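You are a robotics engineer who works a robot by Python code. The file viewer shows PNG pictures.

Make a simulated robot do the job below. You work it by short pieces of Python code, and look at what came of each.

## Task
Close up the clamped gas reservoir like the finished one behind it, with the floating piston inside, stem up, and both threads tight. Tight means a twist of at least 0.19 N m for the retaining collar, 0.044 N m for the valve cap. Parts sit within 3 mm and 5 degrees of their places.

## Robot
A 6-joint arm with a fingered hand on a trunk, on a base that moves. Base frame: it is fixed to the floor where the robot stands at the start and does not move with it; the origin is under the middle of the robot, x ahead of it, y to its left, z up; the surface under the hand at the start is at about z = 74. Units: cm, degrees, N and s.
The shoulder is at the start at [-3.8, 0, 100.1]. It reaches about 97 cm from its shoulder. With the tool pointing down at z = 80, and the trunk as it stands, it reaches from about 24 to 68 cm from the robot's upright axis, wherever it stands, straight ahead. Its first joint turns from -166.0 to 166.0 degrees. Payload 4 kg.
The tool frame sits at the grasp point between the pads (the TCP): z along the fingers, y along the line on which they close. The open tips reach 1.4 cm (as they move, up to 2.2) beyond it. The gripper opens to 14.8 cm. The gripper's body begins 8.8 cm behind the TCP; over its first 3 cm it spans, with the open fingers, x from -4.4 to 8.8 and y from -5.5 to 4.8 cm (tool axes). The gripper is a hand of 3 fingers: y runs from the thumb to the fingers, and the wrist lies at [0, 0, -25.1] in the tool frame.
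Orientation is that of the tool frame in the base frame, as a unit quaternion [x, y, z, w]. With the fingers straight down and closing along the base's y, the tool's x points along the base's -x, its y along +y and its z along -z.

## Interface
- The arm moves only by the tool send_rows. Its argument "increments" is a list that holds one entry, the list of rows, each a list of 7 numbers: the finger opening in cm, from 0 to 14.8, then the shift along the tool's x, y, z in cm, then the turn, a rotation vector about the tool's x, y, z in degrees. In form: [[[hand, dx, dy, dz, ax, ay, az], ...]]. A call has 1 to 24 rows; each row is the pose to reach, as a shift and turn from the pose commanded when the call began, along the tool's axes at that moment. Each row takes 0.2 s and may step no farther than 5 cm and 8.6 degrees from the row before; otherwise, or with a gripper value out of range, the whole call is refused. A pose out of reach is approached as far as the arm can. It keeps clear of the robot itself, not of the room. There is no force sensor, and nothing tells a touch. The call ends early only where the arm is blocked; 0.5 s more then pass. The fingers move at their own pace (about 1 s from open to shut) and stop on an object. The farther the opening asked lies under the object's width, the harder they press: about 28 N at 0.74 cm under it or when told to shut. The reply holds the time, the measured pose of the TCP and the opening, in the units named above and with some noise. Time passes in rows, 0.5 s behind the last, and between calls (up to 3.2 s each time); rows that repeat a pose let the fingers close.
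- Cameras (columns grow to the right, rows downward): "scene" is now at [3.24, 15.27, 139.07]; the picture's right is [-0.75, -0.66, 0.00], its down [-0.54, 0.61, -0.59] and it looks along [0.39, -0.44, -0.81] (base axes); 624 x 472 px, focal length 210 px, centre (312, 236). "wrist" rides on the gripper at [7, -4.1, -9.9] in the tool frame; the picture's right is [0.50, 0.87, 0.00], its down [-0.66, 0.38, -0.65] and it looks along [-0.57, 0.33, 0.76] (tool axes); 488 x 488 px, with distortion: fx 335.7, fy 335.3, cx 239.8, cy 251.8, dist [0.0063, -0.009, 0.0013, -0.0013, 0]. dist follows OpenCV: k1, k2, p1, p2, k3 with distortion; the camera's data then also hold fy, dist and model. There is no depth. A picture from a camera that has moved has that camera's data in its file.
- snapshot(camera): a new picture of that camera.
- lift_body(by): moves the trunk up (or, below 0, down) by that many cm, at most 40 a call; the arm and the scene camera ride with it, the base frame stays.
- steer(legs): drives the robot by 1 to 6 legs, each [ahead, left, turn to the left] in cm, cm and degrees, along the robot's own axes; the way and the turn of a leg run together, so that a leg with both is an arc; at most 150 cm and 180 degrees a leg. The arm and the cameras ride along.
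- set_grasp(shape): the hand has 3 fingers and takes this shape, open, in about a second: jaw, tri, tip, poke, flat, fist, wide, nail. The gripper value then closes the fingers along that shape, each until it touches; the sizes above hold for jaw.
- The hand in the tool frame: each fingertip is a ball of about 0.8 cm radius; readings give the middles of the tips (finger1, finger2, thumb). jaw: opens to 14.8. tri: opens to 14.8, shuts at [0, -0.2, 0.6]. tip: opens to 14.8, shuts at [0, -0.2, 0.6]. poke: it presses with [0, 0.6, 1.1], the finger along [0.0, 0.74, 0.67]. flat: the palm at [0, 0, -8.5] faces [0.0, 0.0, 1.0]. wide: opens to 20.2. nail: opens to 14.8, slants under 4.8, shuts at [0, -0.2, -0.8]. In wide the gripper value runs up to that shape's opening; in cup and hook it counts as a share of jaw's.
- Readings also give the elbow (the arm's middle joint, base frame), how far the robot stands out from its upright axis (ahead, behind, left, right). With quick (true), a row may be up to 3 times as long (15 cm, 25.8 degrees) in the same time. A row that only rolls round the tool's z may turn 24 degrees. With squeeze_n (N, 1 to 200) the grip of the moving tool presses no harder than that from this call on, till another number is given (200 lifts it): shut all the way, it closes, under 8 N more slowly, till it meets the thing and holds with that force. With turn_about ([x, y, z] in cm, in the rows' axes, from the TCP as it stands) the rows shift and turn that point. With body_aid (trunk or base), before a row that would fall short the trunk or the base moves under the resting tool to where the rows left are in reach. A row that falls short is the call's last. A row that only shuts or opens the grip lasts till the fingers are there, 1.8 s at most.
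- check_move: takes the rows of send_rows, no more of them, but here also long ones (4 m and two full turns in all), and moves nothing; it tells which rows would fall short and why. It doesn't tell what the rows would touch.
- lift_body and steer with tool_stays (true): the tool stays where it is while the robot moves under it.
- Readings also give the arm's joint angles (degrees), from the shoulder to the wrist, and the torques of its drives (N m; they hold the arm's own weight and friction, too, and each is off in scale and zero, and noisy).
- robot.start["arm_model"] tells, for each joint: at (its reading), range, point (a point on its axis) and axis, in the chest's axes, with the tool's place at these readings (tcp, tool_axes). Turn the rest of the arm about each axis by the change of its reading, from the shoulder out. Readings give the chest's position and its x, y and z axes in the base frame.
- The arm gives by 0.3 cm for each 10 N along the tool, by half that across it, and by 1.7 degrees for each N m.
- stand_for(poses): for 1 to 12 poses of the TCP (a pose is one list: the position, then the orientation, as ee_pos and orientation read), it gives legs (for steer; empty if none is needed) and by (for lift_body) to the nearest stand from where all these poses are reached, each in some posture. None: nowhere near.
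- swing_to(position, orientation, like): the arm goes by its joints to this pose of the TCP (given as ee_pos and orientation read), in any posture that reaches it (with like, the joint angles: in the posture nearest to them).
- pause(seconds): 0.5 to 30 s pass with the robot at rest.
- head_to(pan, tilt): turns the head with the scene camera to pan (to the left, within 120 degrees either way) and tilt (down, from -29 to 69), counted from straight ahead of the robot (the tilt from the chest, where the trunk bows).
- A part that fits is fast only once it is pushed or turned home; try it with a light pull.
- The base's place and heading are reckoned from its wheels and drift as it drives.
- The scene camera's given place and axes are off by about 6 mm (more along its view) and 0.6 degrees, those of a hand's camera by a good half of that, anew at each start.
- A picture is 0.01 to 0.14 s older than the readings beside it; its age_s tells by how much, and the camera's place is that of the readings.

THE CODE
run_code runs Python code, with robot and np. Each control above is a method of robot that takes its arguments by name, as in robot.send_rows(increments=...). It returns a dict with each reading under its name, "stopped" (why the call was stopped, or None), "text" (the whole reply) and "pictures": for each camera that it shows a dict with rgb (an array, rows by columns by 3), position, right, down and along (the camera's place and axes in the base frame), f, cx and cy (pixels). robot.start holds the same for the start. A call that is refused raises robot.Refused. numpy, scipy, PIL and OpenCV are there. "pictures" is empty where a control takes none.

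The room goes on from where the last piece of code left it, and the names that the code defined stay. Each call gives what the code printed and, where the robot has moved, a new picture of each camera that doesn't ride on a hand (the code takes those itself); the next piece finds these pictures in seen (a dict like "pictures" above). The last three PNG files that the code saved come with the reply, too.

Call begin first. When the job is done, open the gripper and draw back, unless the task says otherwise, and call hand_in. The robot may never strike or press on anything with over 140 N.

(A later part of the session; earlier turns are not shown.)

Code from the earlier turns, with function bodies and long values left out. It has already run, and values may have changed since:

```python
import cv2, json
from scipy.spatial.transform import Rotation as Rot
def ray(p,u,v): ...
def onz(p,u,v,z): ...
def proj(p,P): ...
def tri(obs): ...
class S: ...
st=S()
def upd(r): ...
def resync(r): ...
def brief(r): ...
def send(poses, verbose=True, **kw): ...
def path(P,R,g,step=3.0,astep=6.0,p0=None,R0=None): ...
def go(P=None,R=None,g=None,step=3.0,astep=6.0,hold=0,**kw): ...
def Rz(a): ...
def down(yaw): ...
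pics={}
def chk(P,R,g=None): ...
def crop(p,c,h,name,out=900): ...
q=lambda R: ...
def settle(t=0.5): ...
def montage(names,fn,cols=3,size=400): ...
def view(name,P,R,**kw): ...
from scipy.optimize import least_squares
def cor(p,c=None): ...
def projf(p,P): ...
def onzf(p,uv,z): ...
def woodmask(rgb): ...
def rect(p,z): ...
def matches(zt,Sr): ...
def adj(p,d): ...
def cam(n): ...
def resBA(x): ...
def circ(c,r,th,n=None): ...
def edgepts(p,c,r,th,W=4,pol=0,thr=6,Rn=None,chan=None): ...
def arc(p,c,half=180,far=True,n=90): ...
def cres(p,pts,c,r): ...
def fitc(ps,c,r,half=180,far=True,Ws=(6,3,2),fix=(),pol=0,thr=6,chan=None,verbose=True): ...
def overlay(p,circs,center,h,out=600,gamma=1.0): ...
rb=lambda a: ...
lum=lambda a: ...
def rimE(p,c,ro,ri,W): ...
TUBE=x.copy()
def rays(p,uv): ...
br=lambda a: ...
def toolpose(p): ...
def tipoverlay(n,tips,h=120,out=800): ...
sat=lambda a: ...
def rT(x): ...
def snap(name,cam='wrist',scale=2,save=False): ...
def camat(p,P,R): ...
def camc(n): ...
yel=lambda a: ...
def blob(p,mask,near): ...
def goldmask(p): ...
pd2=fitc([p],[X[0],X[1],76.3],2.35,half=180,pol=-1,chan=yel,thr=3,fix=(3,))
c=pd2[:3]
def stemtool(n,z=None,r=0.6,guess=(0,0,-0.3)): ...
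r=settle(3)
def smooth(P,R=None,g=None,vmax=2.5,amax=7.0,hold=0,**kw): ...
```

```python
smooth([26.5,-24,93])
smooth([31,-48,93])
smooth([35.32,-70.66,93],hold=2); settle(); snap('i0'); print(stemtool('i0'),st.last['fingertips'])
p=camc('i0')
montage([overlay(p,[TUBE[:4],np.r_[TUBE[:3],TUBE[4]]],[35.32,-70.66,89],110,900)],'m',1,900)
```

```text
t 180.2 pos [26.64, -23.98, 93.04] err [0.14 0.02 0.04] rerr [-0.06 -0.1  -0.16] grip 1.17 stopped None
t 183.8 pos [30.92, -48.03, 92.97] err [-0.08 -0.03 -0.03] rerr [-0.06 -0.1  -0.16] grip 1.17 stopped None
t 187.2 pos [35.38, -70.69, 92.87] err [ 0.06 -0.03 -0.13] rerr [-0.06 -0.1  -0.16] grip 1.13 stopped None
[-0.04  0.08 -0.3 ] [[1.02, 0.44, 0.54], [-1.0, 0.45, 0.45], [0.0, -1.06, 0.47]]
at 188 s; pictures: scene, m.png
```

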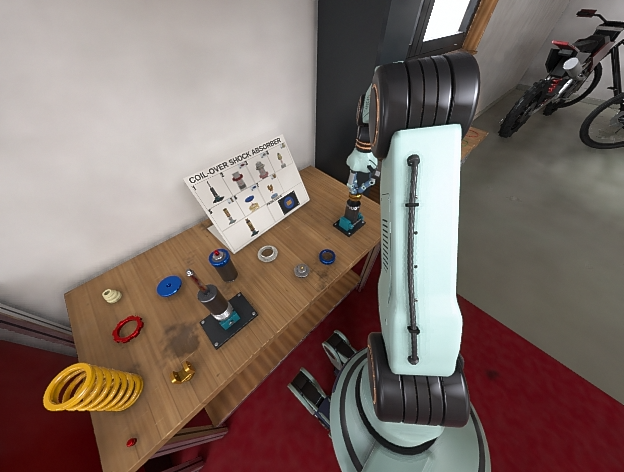

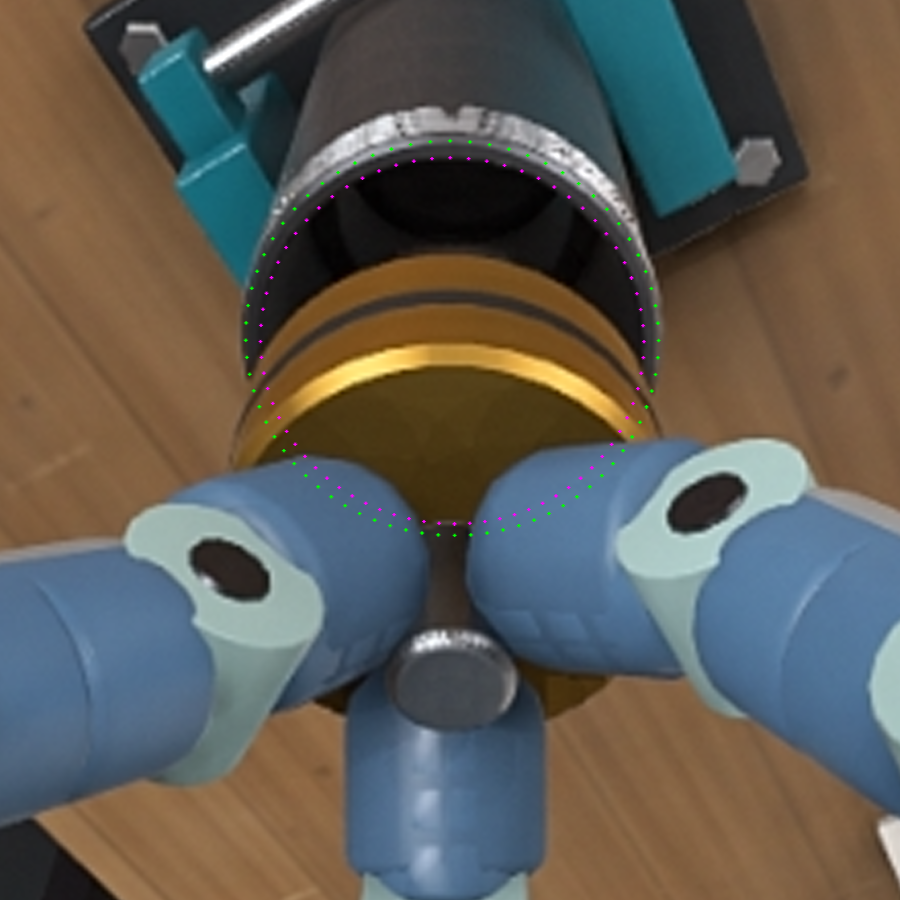

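```python
def piston_in_hand(n):
    p=camc(n); P,R=pics[n]['cmd']
    top=fitc([p],[P[0],P[1],P[2]-1.85],2.35,half=55,far=False,pol=-1,chan=lum,fix=(2,3),Ws=(5,3,2))
    org=fitc([p],[P[0],P[1],P[2]-2.6],2.37,half=70,far=False,pol=-1,chan=lum,fix=(2,3),Ws=(4,3,2))
    bot=fitc([p],[P[0],P[1],P[2]-3.55],2.35,half=50,far=False,pol=-1,chan=yel,fix=(2,3),Ws=(5,3,2))
    for c in (top,org,bot): print('  in tool',R.inv().apply(c[:3]-P),'base',c[:3]-P)
    return top,org,bot
cs=piston_in_hand('i0')
print('on the table:'); cs5=piston_in_hand('q5')
p=camc('i0'); ri=fitc([p],TUBE[:3],TUBE[4],half=75,far=False,pol=1,chan=lum,fix=(2,3),Ws=(3,2))
montage([overlay(p,list(cs)+[ri],[35.32,-70.66,89],90,800),overlay(camc('q5'),list(cs5),cs5[1][:3],90,800)],'m',2,800)
```

```text
circle [35.443, -70.69, 91.15, 2.35] n 83 mad px 0.16
circle [35.389, -70.684, 90.4, 2.37] n 85 mad px 0.09
circle [35.266, -70.626, 89.45, 2.35] n 90 mad px 0.07
  in tool [-0.09  0.09  1.85] base [ 0.12 -0.03 -1.85]
  in tool [-0.06  0.05  2.6 ] base [ 0.07 -0.02 -2.6 ]
  in tool [ 0.06 -0.03  3.55] base [-0.05  0.03 -3.55]
on the table:
circle [41.468, -2.376, 76.7, 2.35] n 74 mad px 0.09
circle [41.436, -2.387, 75.95, 2.37] n 84 mad px 0.12
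circle [41.339, -2.388, 75.0, 2.35] n 79 mad px 0.09
  in tool [-0.07  0.07  1.85] base [ 0.1   0.02 -1.85]
  in tool [-0.05  0.04  2.6 ] base [ 0.07  0.01 -2.6 ]
  in tool [ 0.03 -0.01  3.55] base [-0.03  0.01 -3.55]
circle [35.305, -70.68, 86.502, 2.451] n 90 mad px 0.23
at 188 s; pictures: m.png
```

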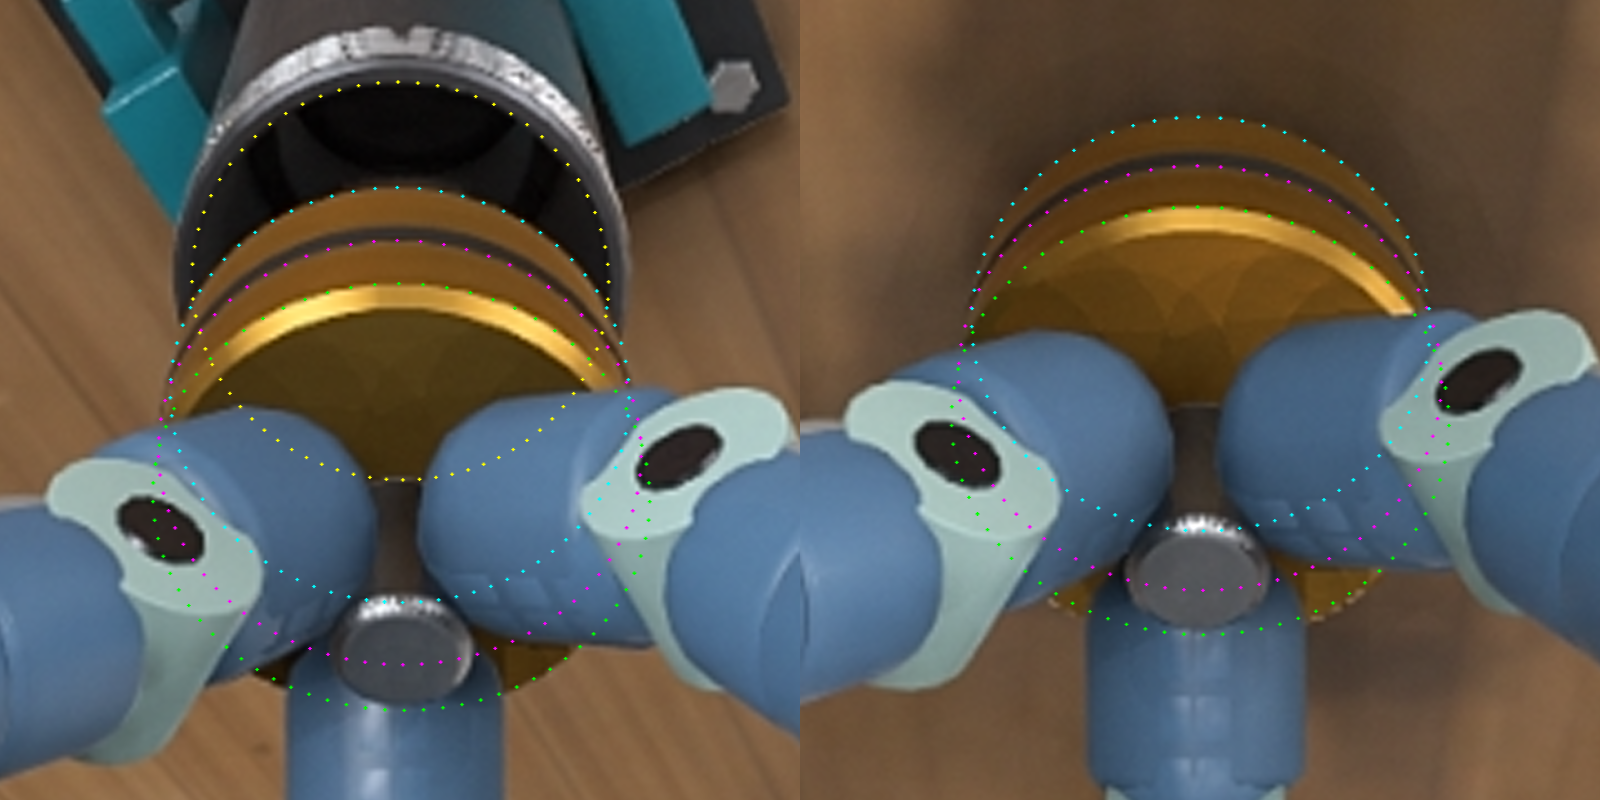

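```python
smooth([35.28,-70.66,90.6],vmax=0.8,hold=1); settle(); snap('i1'); print(stemtool('i1'),st.last['joint torques'])
p=camc('i1'); ri=fitc([p],TUBE[:3],TUBE[4],half=60,far=False,pol=1,chan=lum,fix=(2,3),Ws=(3,2))
go([35.28,-70.66,89.9],step=0.15,hold=1); snap('i2'); print(stemtool('i2'),st.last['joint torques'])
ok=np.linalg.norm(stemtool('i2')-stemtool('i1'))<0.1
if ok:
    go([35.28,-70.66,89.2],step=0.15,hold=1); snap('i3'); print(stemtool('i3'),st.last['joint torques'])
montage([crop(pics[n],(237,190),100,None,500) for n in ['i1','i2','i3'] if n in pics],'m',3,500)
```

```text
t 189.2 pos [35.18, -70.68, 90.59] err [-0.1  -0.02 -0.01] rerr [-0.06 -0.1  -0.16] grip 1.12 stopped None
[-0.04  0.08 -0.3 ] [1.42, -28.06, 0.7, -5.82, -0.05, 0.09, -0.11]
circle [35.224, -70.576, 86.502, 2.451] n 90 mad px 0.22
t 191.1 pos [35.34, -70.65, 89.8] err [ 0.06  0.01 -0.1 ] rerr [-0.06 -0.1  -0.16] grip 1.12 stopped None
[-0.03  0.09 -0.3 ] [1.58, -27.91, 0.66, -6.09, 0.02, 0.07, -0.15]
t 192.3 pos [35.26, -70.8, 89.22] err [-0.02 -0.14  0.02] rerr [-0.06 -0.1  -0.16] grip 1.11 stopped None
[-0.04  0.07 -0.3 ] [1.49, -27.76, 0.89, -5.26, -0.09, 0.06, -0.09]
at 192 s; pictures: scene, m.png
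```

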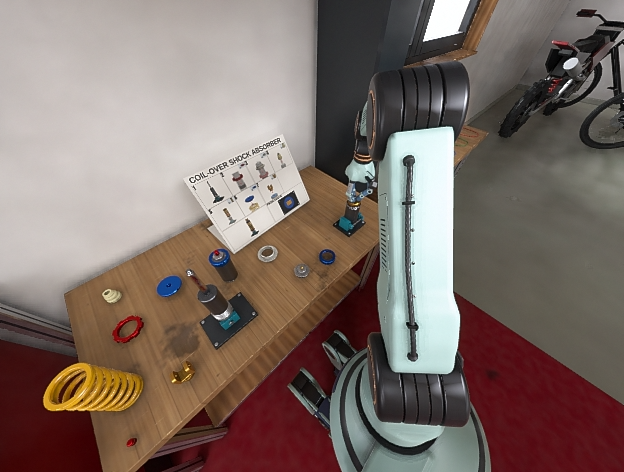

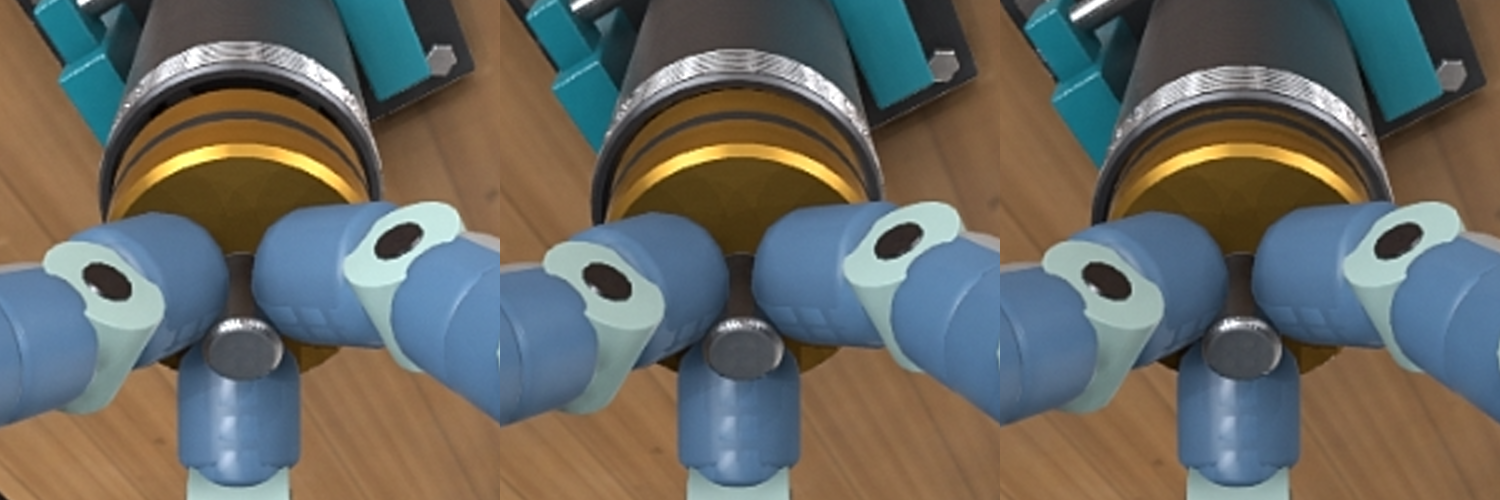

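```python
go([35.28,-70.66,88.4],step=0.2,hold=1); snap('i1'); print(stemtool('i1'),st.last['joint torques'])
go([35.28,-70.66,87.7],step=0.2,hold=1); snap('i2'); print(stemtool('i2'),st.last['joint torques'])
go(g=1.9,hold=3); snap('i3')
go(st.p+[0,0,2],step=0.7); go(g=9,hold=2); settle(); snap('i4')
montage([crop(pics[n],(237,190),110,None,600) for n in ['i1','i2','i3','i4']],'m',2,600)
```

```text
t 193.5 pos [35.13, -70.75, 88.54] err [-0.15 -0.09  0.14] rerr [-0.06 -0.1  -0.16] grip 1.11 stopped None
[-0.03  0.06 -0.3 ] [1.3, -27.4, 0.93, -5.68, -0.09, 0.05, -0.08]
t 194.6 pos [35.33, -70.58, 87.7] err [0.05 0.08 0.  ] rerr [-0.06 -0.1  -0.16] grip 1.11 stopped None
[-0.04  0.06 -0.3 ] [1.1, -28.17, 0.6, -5.66, 0.07, 0.17, -0.09]
t 196.2 pos [35.34, -70.57, 87.73] err [0.06 0.09 0.03] rerr [-0.06 -0.1  -0.16] grip 1.88 stopped None
t 197.3 pos [35.21, -70.59, 89.57] err [-0.07  0.07 -0.13] rerr [-0.06 -0.1  -0.16] grip 1.9 stopped None
t 198.6 pos [35.2, -70.59, 89.57] err [-0.08  0.07 -0.13] rerr [-0.06 -0.1  -0.16] grip 9.06 stopped None
at 199 s; pictures: scene, m.png
```

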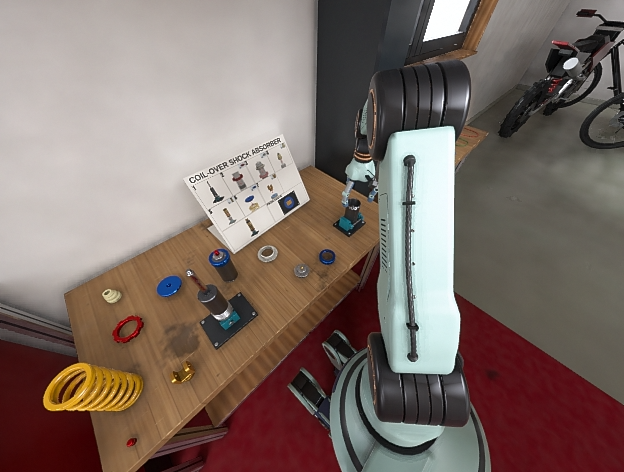

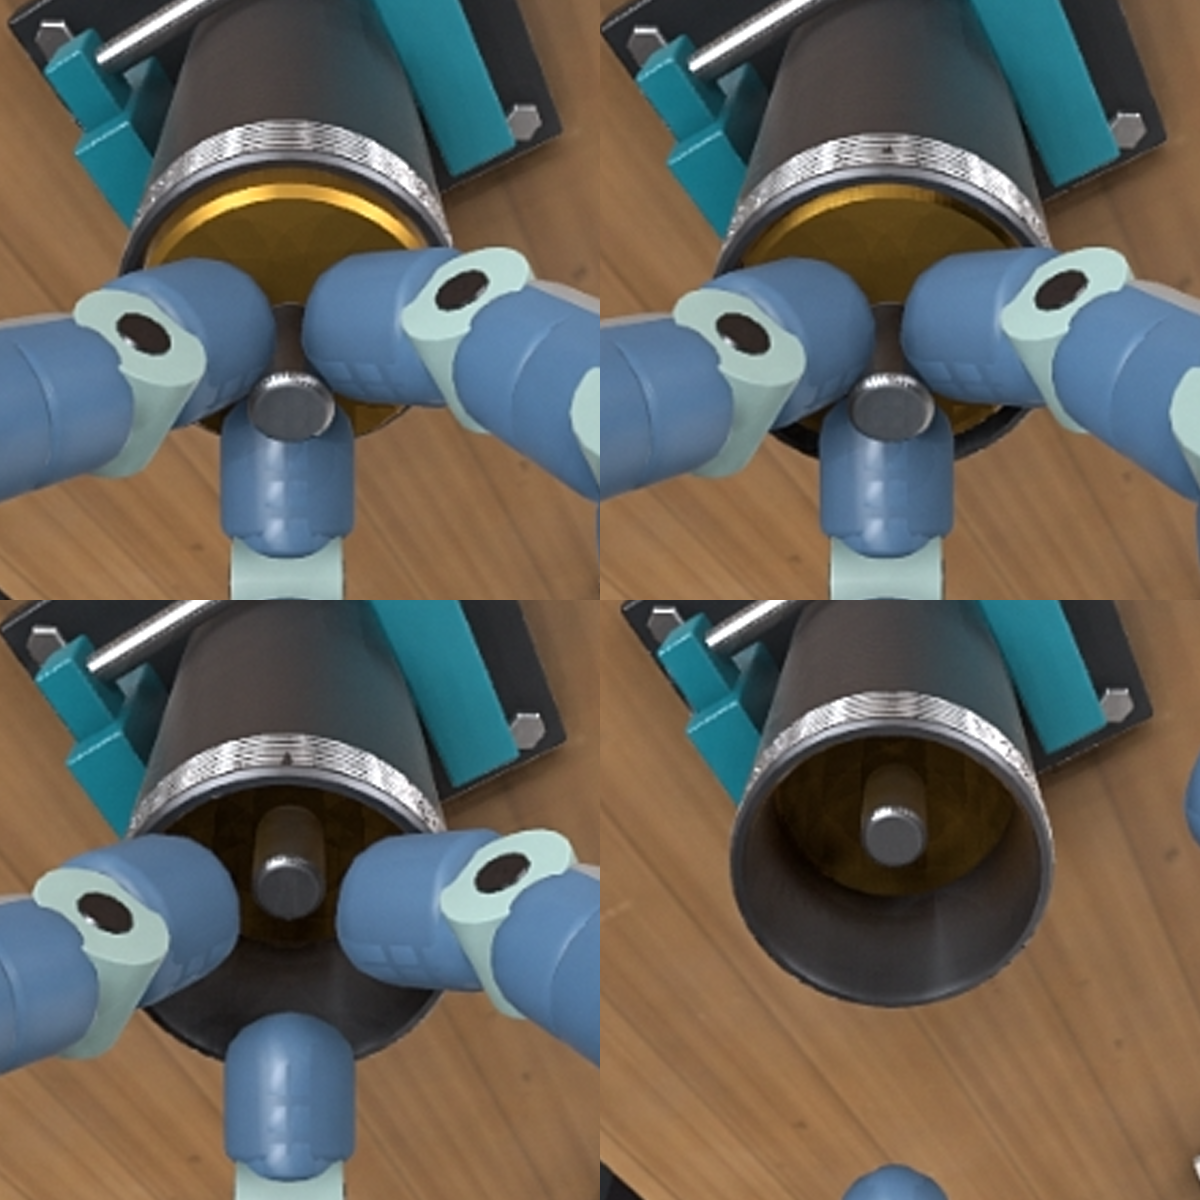

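```python
names=['i4']
view('i5',[35.32,-70.66,90],down(-180))
ims=[]
for n in names:
    p=camc(n); ro,ri_=rimE(p,TUBE[:3],TUBE[3],TUBE[4],4)
    so=least_squares(lambda y:np.r_[cres(p,ro,y,TUBE[3]),cres(p,ri_,y,TUBE[4])],TUBE[:3],loss='cauchy',f_scale=0.6); t=so.x; print('rim',t)
    sm=fitc([p],[t[0],t[1],84.65],0.595,half=180,fix=(0,1,3),Ws=(6,3,2))
    dk=fitc([p],[t[0],t[1],82.6],2.3,half=50,fix=(0,1,3),Ws=(6,3,2),chan=yel,pol=-1,thr=1)
    print('stem below rim',t[2]-sm[2],'disc below rim',t[2]-dk[2])
    ims.append(overlay(p,[np.r_[t,TUBE[3]],sm,dk],t,75,700,0.6))
montage(ims,'m',2,700)
```

```text
rim [ 35.12 -70.54  86.8 ]
circle [35.121, -70.537, 85.35, 0.595] n 90 mad px 0.76
circle [35.121, -70.537, 83.445, 2.3] n 90 mad px 0.19
stem below rim 1.4543171848532381 disc below rim 3.35971606049263
rim [ 35.32 -70.71  86.51]
circle [35.322, -70.71, 84.886, 0.595] n 90 mad px 0.54
circle [35.322, -70.71, 82.36, 2.3] n 41 mad px 0.72
stem below rim 1.6241215152918898 disc below rim 4.15030304297575
at 203 s; pictures: scene, m.png
```

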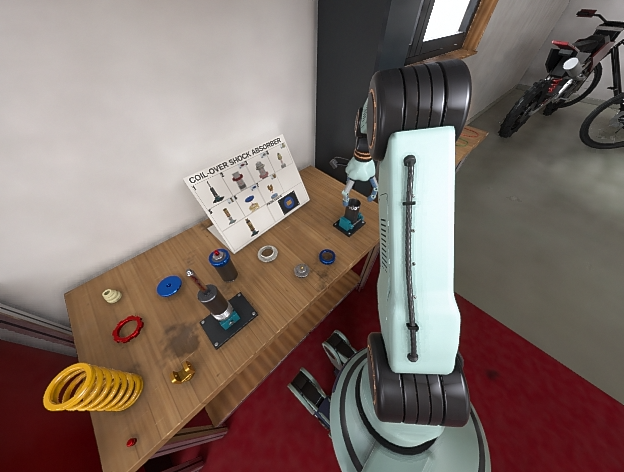

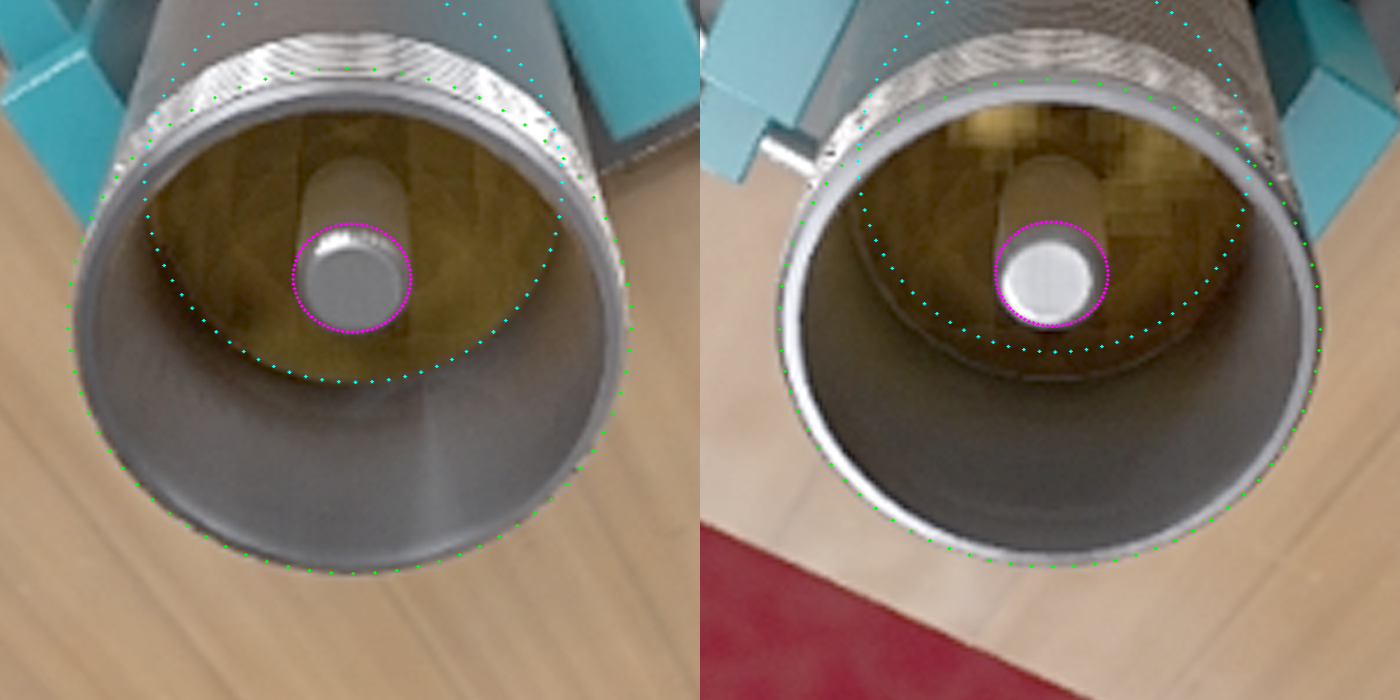

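```python
names=[]
go(g=14.8,hold=1)
for i,y in enumerate([-275,-185,-95,-5]): view(f'j{i}',[35.32,-70.66,88.5],down(y))
def rimfix(p):
    t=TUBE[:3].copy()
    for W in (5,3,2):
        ro,ri_=rimE(p,t,TUBE[3],TUBE[4],W)
        so=least_squares(lambda y:np.r_[cres(p,ro,y,TUBE[3]),cres(p,ri_,y,TUBE[4]),(y[2]-TUBE[2])/0.02],t,loss='cauchy',f_scale=0.6); t=so.x
    return t
ps=[]
for n in names:
    p=camc(n); t=rimfix(p); print(n,t); ps.append(adj(p,np.r_[TUBE[:3]-t,0,0,0]))
sm=fitc(ps,[TUBE[0],TUBE[1],84.85],0.595,half=100,chan=rb,pol=1,thr=1,Ws=(4,3,2))
dk=fitc(ps,[TUBE[0],TUBE[1],82.85],2.35,half=60,Ws=(5,3,2),chan=yel,pol=-1,thr=0.7,fix=(3,))
# ledge, both edges, from the empty views
pe=[cam(n) for n in ['t0','t1','t2','t3','t4','t5','u0','u1','u2','u3']]; pv=[cam(n) for n in ['v0','v1','v2']]
def fit2(r0,pol):
    x=np.array([80.7,r0])
    for W in (4,3,2):
        c=[TUBE[0],TUBE[1],x[0]]
        E_=[edgepts(p,c,x[1],arc(p,c,45),W,pol,1,chan=lum) for p in pe]+[edgepts(p,c,x[1],arc(p,c,180),W,pol,1,chan=lum) for p in pv]
        so=least_squares(lambda y:np.concatenate([cres(p,e,[TUBE[0],TUBE[1],y[0]],y[1]) for p,e in zip(pe+pv,E_)]),x,loss='cauchy',f_scale=0.6); x=so.x
    print(x,np.median(abs(so.fun)))
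fit2(2.39,1); fit2(1.9,-1)
# piston's height on the table
p=camc('q7'); c=pd2
b=fitc([p],[c[0],c[1],74.35],2.35,half=50,far=False,fix=(0,1,3),chan=yel,pol=-1,thr=2,Ws=(4,2))
d2=fitc([p],c[:3],2.35,half=60,Ws=(3,2),chan=yel,pol=-1,thr=2,fix=(0,1,3))
montage([overlay(p,[TUBE[:4],sm,dk],TUBE[:3],75,600,0.6) for p in ps],'m',2,600)
```

```text
t 204.4 pos [35.25, -70.7, 89.89] err [-0.07 -0.04 -0.11] rerr [-0.11  0.11 -0.  ] grip 14.77 stopped None
j0 [ 35.21 -70.71  86.41]
j1 [ 35.26 -70.73  86.47]
j2 [ 35.16 -70.45  86.74]
j3 [ 35.35 -70.67  86.43]
circle [35.32, -70.655, 85.006, 0.592] n 360 mad px 0.28
circle [35.331, -70.693, 82.97, 2.35] n 341 mad px 0.53
[80.73  2.39] 0.2022044746083368
[80.75  1.94] 0.24991701893410062
circle [41.37, -2.4, 74.187, 2.35] n 90 mad px 0.14
circle [41.37, -2.4, 76.253, 2.35] n 74 mad px 0.11
at 218 s; pictures: scene, m.png
```

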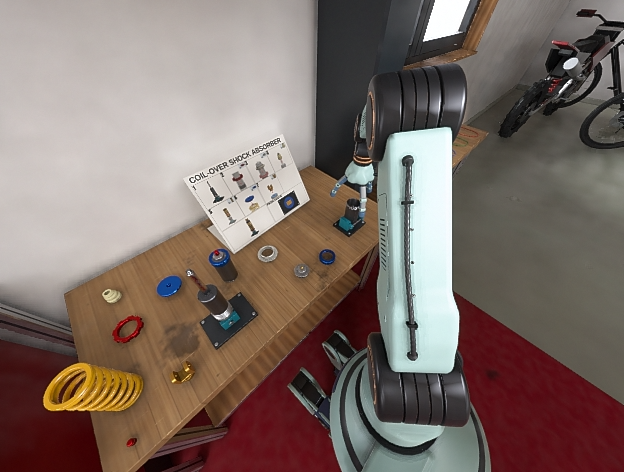

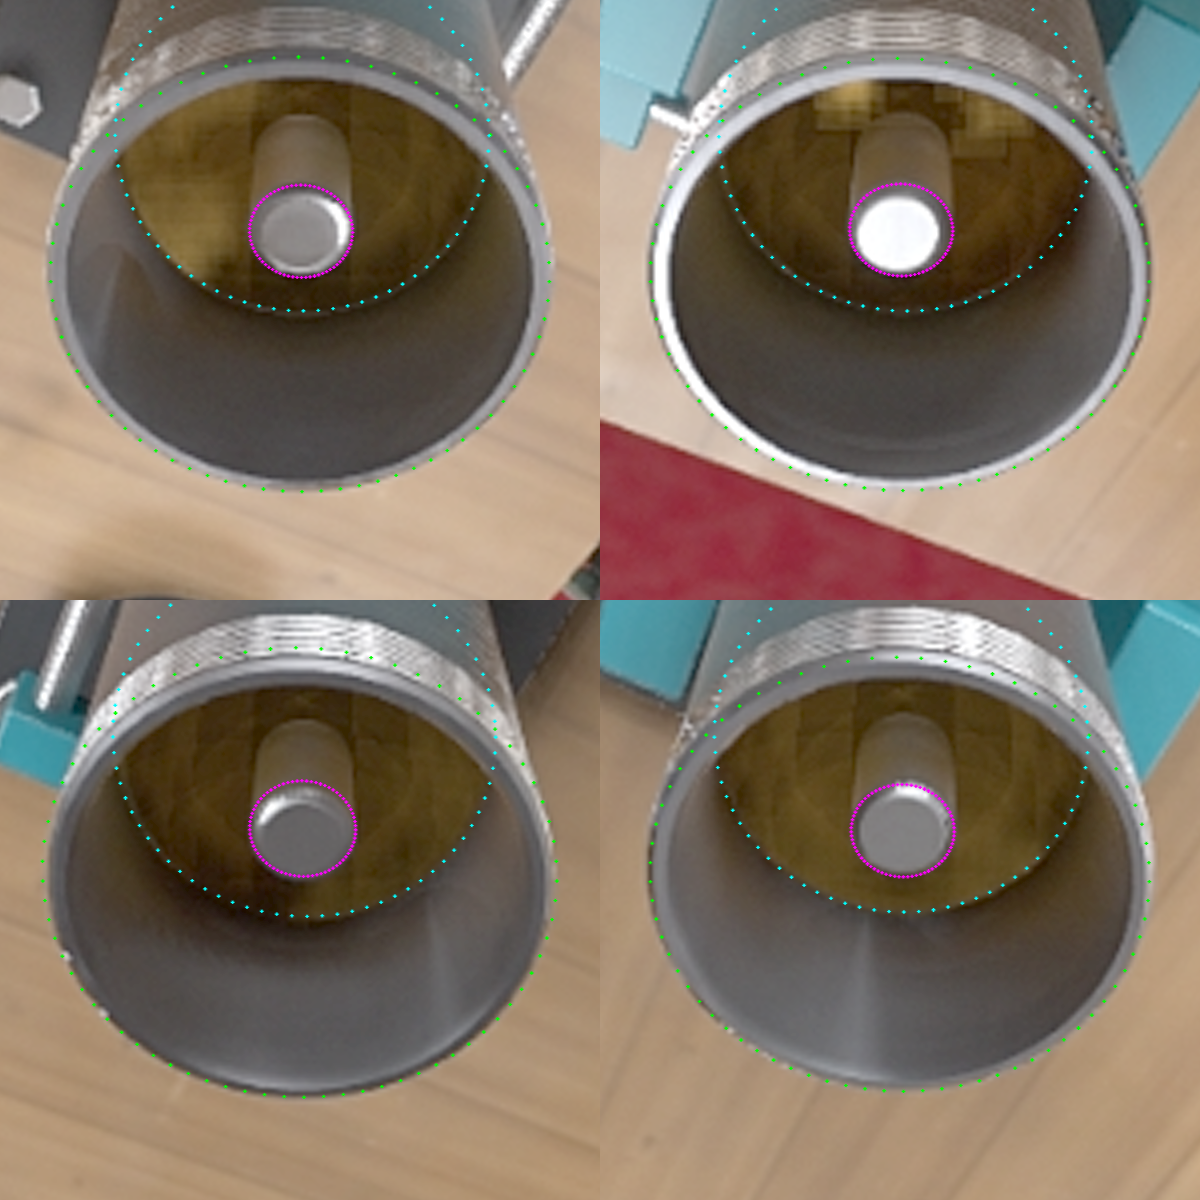

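```python
go([35.32,-70.66,93],verbose=False)
go([32.9,-40.8,90],down(-60),g=6,astep=8,verbose=False)
view('p3',[32.9,-40.8,81],down(-60)); brief(st.last)
ps=[camc(n) for n in ['p0','p1','p2','s0','p3']]
pf=fitc(ps,[32.9,-40.82,75.5],2.62,half=70,pol=1,chan=rb,Ws=(5,3,2))
pf2=fitc(ps,[32.9,-40.82,75.3],2.62,half=70,far=False,pol=1,chan=rb,Ws=(5,3,2))
pb=fitc(ps,[32.9,-40.82,76.5],1.45,half=70,far=False,pol=-1,chan=lum,Ws=(3,2))
pv_=fitc(ps,[32.9,-40.82,78],0.38,half=90,pol=-1,chan=rb,Ws=(4,2))
montage([overlay(p,[pf,pf2,pb,pv_],pf[:3],70,700) for p in (ps[3],ps[4])],'m',2,700)
```

```text
t 222.6 pos [32.86, -40.77, 81.21] err [-0.04  0.03  0.21] rerr [-0.21 -0.14  0.1 ] grip 5.89 stopped None
circle [32.89, -40.73, 75.452, 2.696] n 421 mad px 0.33
circle [32.877, -40.737, 75.379, 2.558] n 448 mad px 0.39
circle [32.931, -40.707, 76.365, 1.363] n 446 mad px 0.37
circle [32.894, -40.736, 77.91, 0.374] n 360 mad px 0.21
at 223 s; pictures: scene, m.png
```

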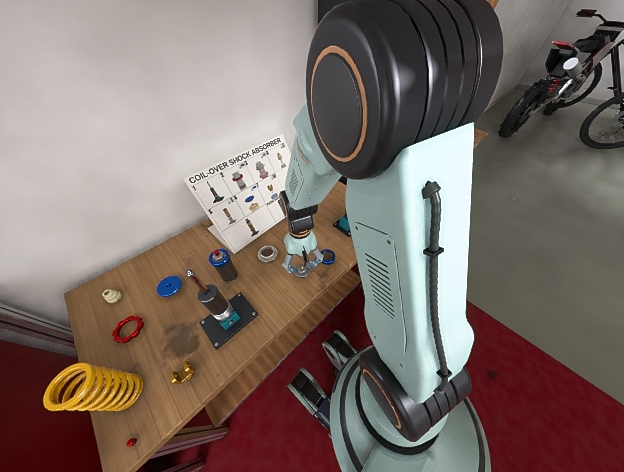

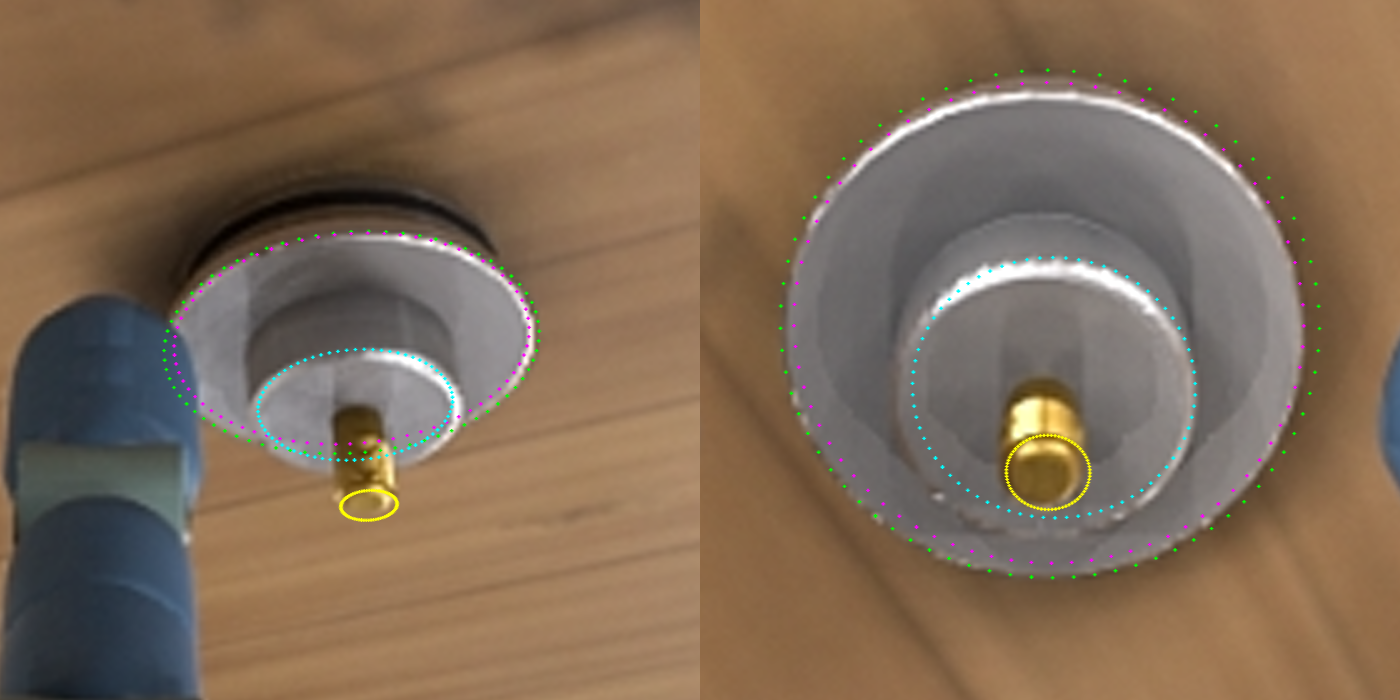

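```python
p=camc('p3')
pf=fitc([p],[32.9,-40.75,75.47],2.6,half=180,pol=1,chan=rb,Ws=(4,3,2),fix=(2,))
c=pf[:3]
go([c[0],c[1],78.5],g=4.0,step=1,hold=1)
go([c[0],c[1],76.85],step=0.4,hold=1); snap('k0')
r=go(g=2.5,hold=3); print(r['fingertips']); snap('k1')
r=go(st.p+[0,0,0.6],step=0.2,hold=1); print(r['fingertips']); snap('k2')
r=settle(2); print(r['fingertips'],r['grip_width']); snap('k3')
montage([crop(pics[n],(237,225),110,None,600) for n in ['k0','k1','k2','k3']],'m',2,600)
```

```text
circle [32.915, -40.823, 75.47, 2.6] n 90 mad px 0.12
t 223.5 pos [32.96, -40.82, 78.51] err [0.04 0.   0.01] rerr [-0.21 -0.14  0.1 ] grip 3.88 stopped None
t 225.1 pos [32.84, -40.86, 76.96] err [-0.08 -0.04  0.11] rerr [-0.26  0.02  0.1 ] grip 3.89 stopped None
t 226.8 pos [32.92, -40.65, 76.89] err [0.   0.17 0.04] rerr [-0.21 -0.14  0.1 ] grip 3.11 stopped None
[[1.63, 1.04, 0.35], [-1.89, 1.1, 0.55], [0.04, -1.98, 0.45]]
t 227.9 pos [32.91, -40.86, 77.34] err [-0.01 -0.04 -0.11] rerr [-0.21 -0.14  0.1 ] grip 3.03 stopped None
[[1.63, 1.04, 0.35], [-1.75, 1.11, 0.49], [0.04, -1.98, 0.45]]
[[1.63, 1.04, 0.35], [-1.75, 1.11, 0.49], [0.04, -1.98, 0.45]] 2.96
at 230 s; pictures: scene, m.png
```

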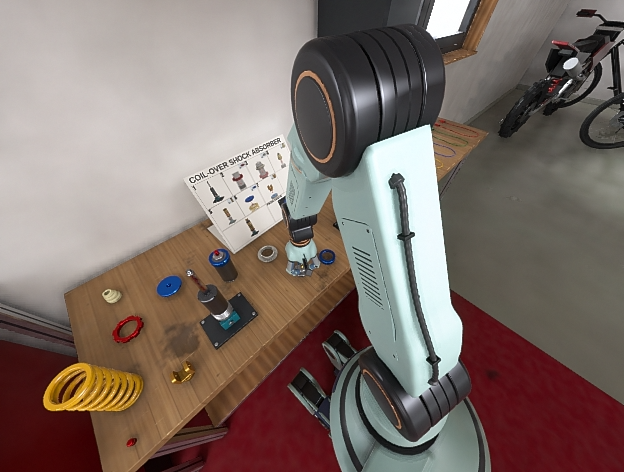

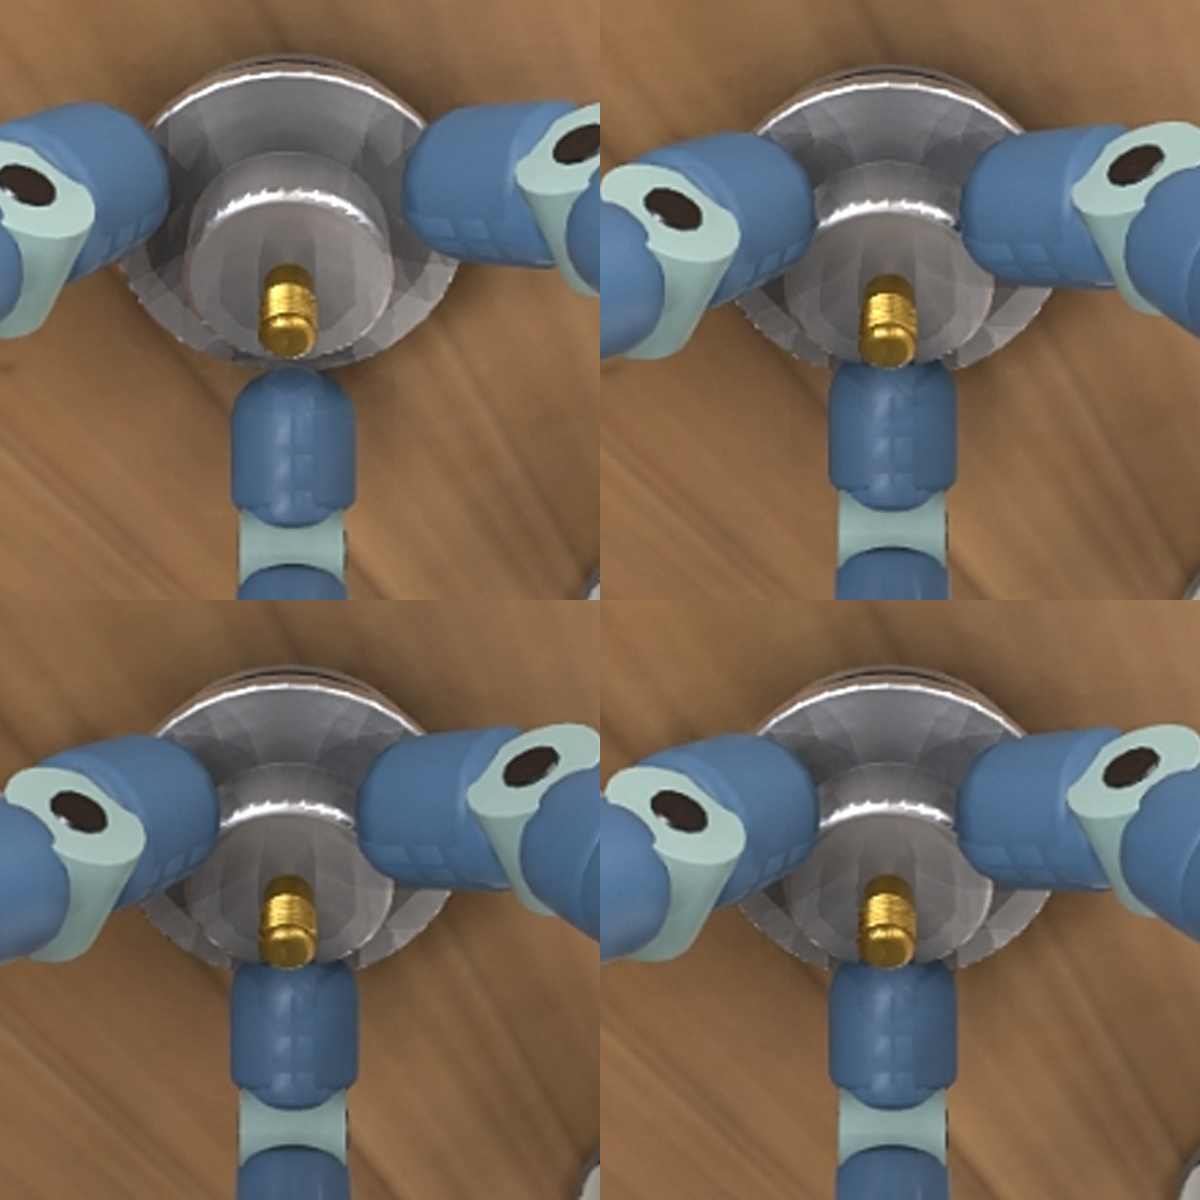

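```python
def plugfit(n,z0=1.38,show=False):
    p=camc(n); P,R=pics[n]['cmd']
    x=np.array([P[0],P[1],P[2]-z0,0,0.])
    for W in (5,3,2):
        Rn=Rot.from_rotvec(np.radians([x[3],x[4],0])); c=x[:3]; cv_=c+Rn.apply([0,0,2.43])
        a=arc(p,c,0)[0]
        e1=edgepts(p,c,2.56,a+np.pi+np.radians(np.linspace(-38,38,50)),W,1,8,Rn,chan=lum)     # near: face to bright chamfer
        e2=edgepts(p,c,2.6,a+np.radians(np.r_[np.linspace(28,62,25),-np.linspace(28,62,25)]),W,1,2,Rn,chan=rb) # far silhouette
        e3=edgepts(p,cv_,0.36,a+np.radians(np.linspace(-100,100,40)),W,-1,4,Rn,chan=rb)
        def pr(e,c,r,Rn):
            d=rays(p,e); nrm=Rn.apply([0,0,1]); t=((c-p['position'])@nrm)/(d@nrm); X=p['position']+d*t[:,None]
            return (np.linalg.norm(X-c,axis=1)-r)*335/np.linalg.norm(X-p['position'],axis=1)
        def f(y):
            Rn=Rot.from_rotvec(np.radians([y[3],y[4],0]))
            return np.r_[pr(e1,y[:3],2.53,Rn),pr(e2,y[:3],2.6,Rn),pr(e3,y[:3]+Rn.apply([0,0,2.43]),0.36,Rn)]
        so=least_squares(f,x,loss='cauchy',f_scale=0.6); x=so.x
    print(n,'rel',x[:3]-P,'tilt',x[3:],'mad',round(np.median(abs(so.fun)),2),len(e1),len(e2),len(e3))
    u,v=237,225;h=90; im=crop(p,(u,v),h,None,700)
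    for e in (e1,e2,e3):
        for w in (e-[u-h,v-h])*700/(2*h): cv2.circle(im,(int(w[0]),int(w[1])),1,(0,255,0),-1)
    return x,im
o=[plugfit(n) for n in ['k0','k1','k3']]
montage([o[0][1],o[2][1]],'m',2,700)
```

```text
k0 rel [-0.01  0.   -1.45] tilt [-1.27 -1.43] mad 0.19 50 50 40
k1 rel [ 0.1  -0.05 -1.39] tilt [-0.84 -1.46] mad 0.21 50 50 40
k3 rel [ 0.12 -0.06 -1.4 ] tilt [-0.54 -1.49] mad 0.21 50 50 40
at 230 s; pictures: m.png
```

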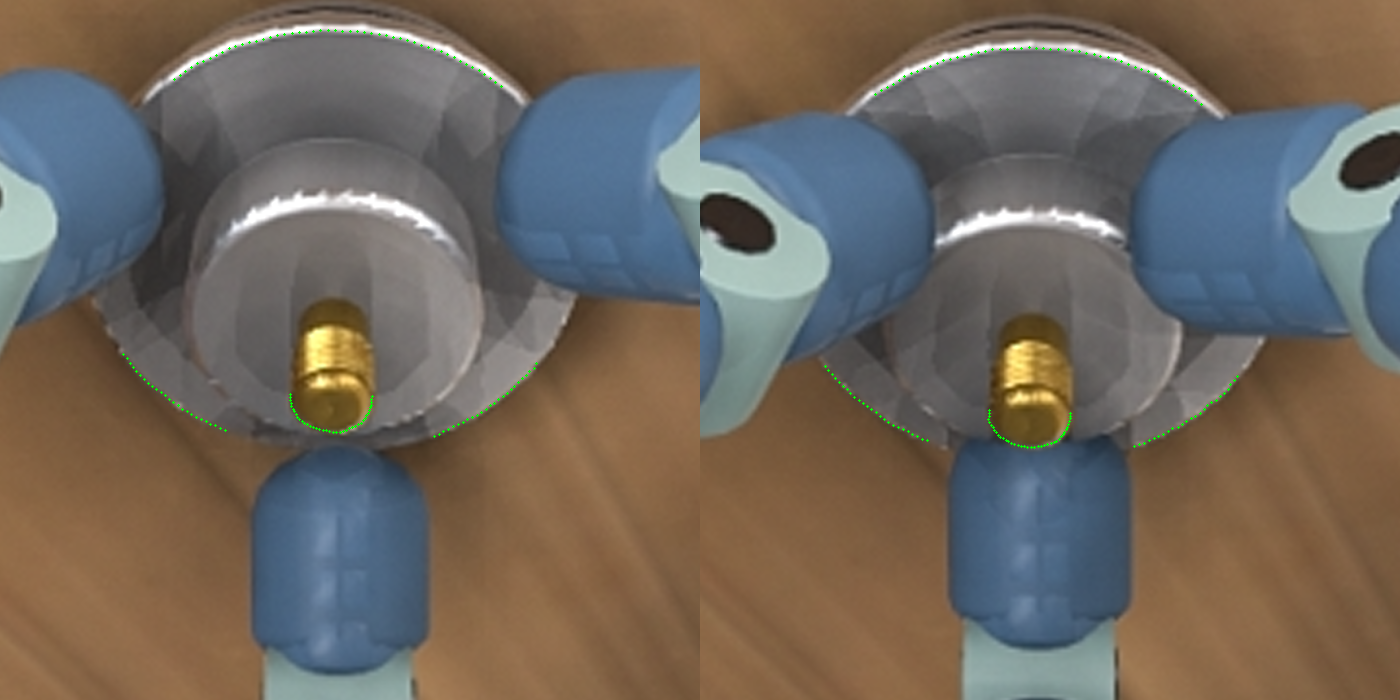

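```python
smooth([st.p[0],st.p[1],93])
smooth([35.30-0.12,-70.67+0.06,93],hold=2); settle(); snap('k4')
x4,im=plugfit('k4')
p=camc('k4'); ri=fitc([p],TUBE[:3],TUBE[4],half=75,far=False,pol=1,chan=lum,fix=(2,3),Ws=(3,2))
smooth([st.p[0],st.p[1],90.2],vmax=0.8,hold=2); settle(); snap('k5')
x5,im=plugfit('k5')
p5=camc('k5'); ri5=fitc([p5],TUBE[:3],TUBE[4],half=60,far=False,pol=1,chan=lum,fix=(2,3),Ws=(3,2))
print(x5[:2]-ri5[:2])
montage([overlay(p,[ri],[35.32,-70.66,89],100,700),overlay(p5,[ri5],[35.32,-70.66,88],100,700)],'m',2,700)
```

```text
t 232.2 pos [32.93, -40.87, 92.91] err [ 0.01 -0.05 -0.09] rerr [-0.21 -0.14  0.1 ] grip 2.95 stopped None
t 236.5 pos [35.25, -70.58, 93.02] err [0.07 0.03 0.02] rerr [-0.21 -0.14  0.1 ] grip 2.97 stopped None
k4 rel [ 0.17 -0.04 -1.38] tilt [-0.12 -1.34] mad 0.24 50 50 40
circle [35.291, -70.539, 86.502, 2.451] n 88 mad px 0.38
t 238.8 pos [35.17, -70.49, 90.21] err [-0.01  0.12  0.01] rerr [-0.21 -0.14  0.1 ] grip 2.93 stopped None
k5 rel [ 0.17 -0.04 -1.4 ] tilt [-0.8  -2.25] mad 0.2 50 50 40
circle [35.262, -70.624, 86.502, 2.451] n 90 mad px 0.49
[ 0.09 -0.03]
at 239 s; pictures: scene, m.png
```

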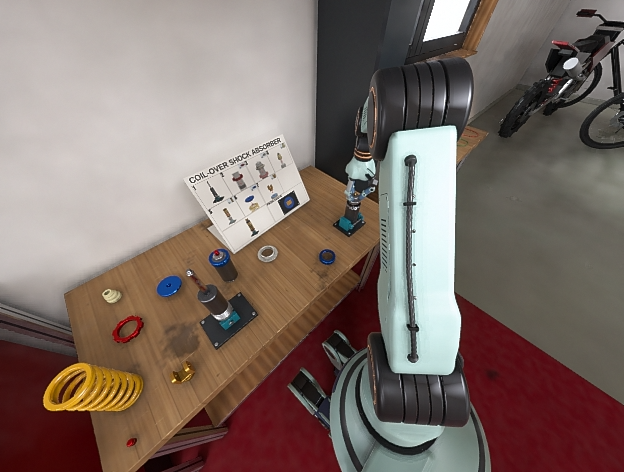

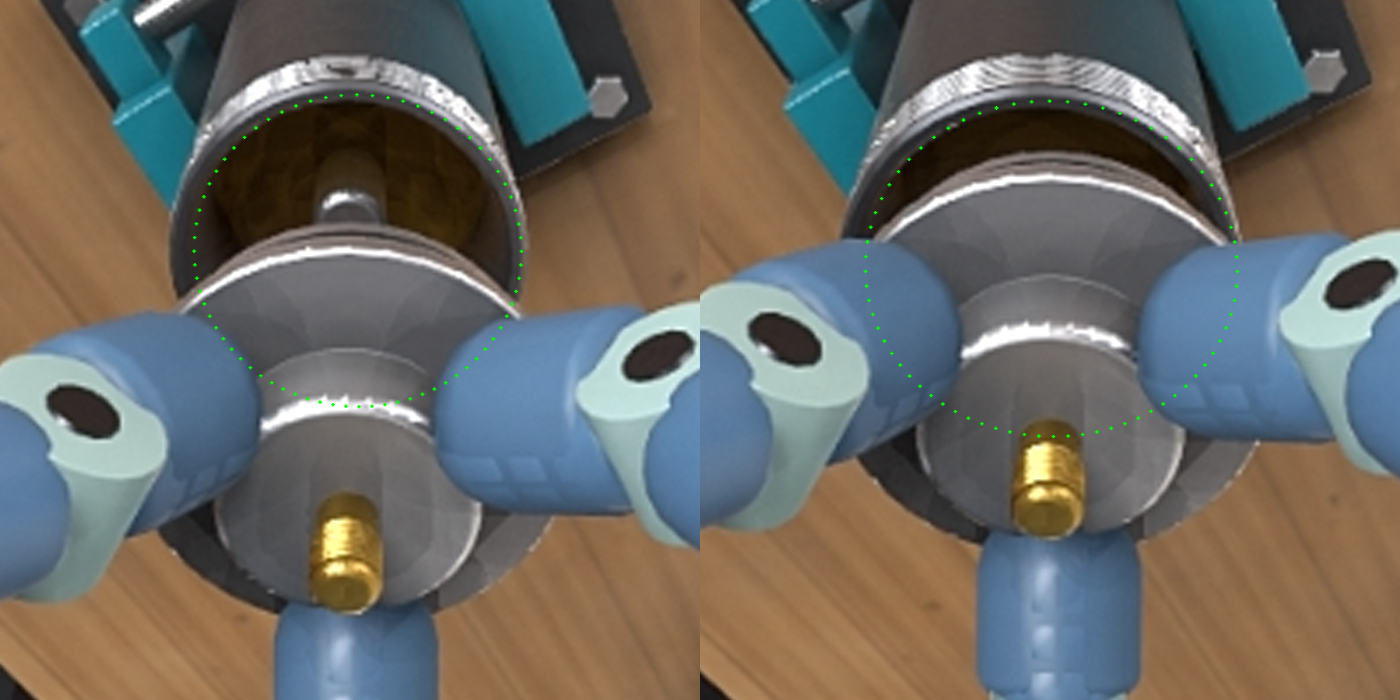

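```python
def tubeloc(n,verbose=True):
    # find the tube's xy (commanded frame) by aligning the vice and table with a calibrated empty view
    p=camc(n); best=None
    for m in ['t0','t1','t2','t3','t4','t5','u0','u1','u2','u3']:
        d=np.linalg.norm(cam(m)['position']-p['position'])
        if best is None or d<best[0]: best=(d,m)
    q=cam(best[1]); out=[]
    # tube wall, thread band and rim: sample points on the near half of the surface
    a=arc(p,TUBE[:3],0)[0]+np.pi; th=a+np.radians(np.linspace(-55,55,60))
    Pts=np.vstack([circ([TUBE[0],TUBE[1],TUBE[2]],r,th) for r in np.arange(2.3,2.7,0.03)])
    return best
ims=[]
for n in ['k4','k5']:
    p=camc(n); ims.append(overlay(p,[TUBE[:4],np.r_[TUBE[:3],TUBE[4]]],[35.32,-70.66,87.5],80,800,0.7))
montage(ims,'m',2,800)
```

```text
at 239 s; pictures: m.png
```

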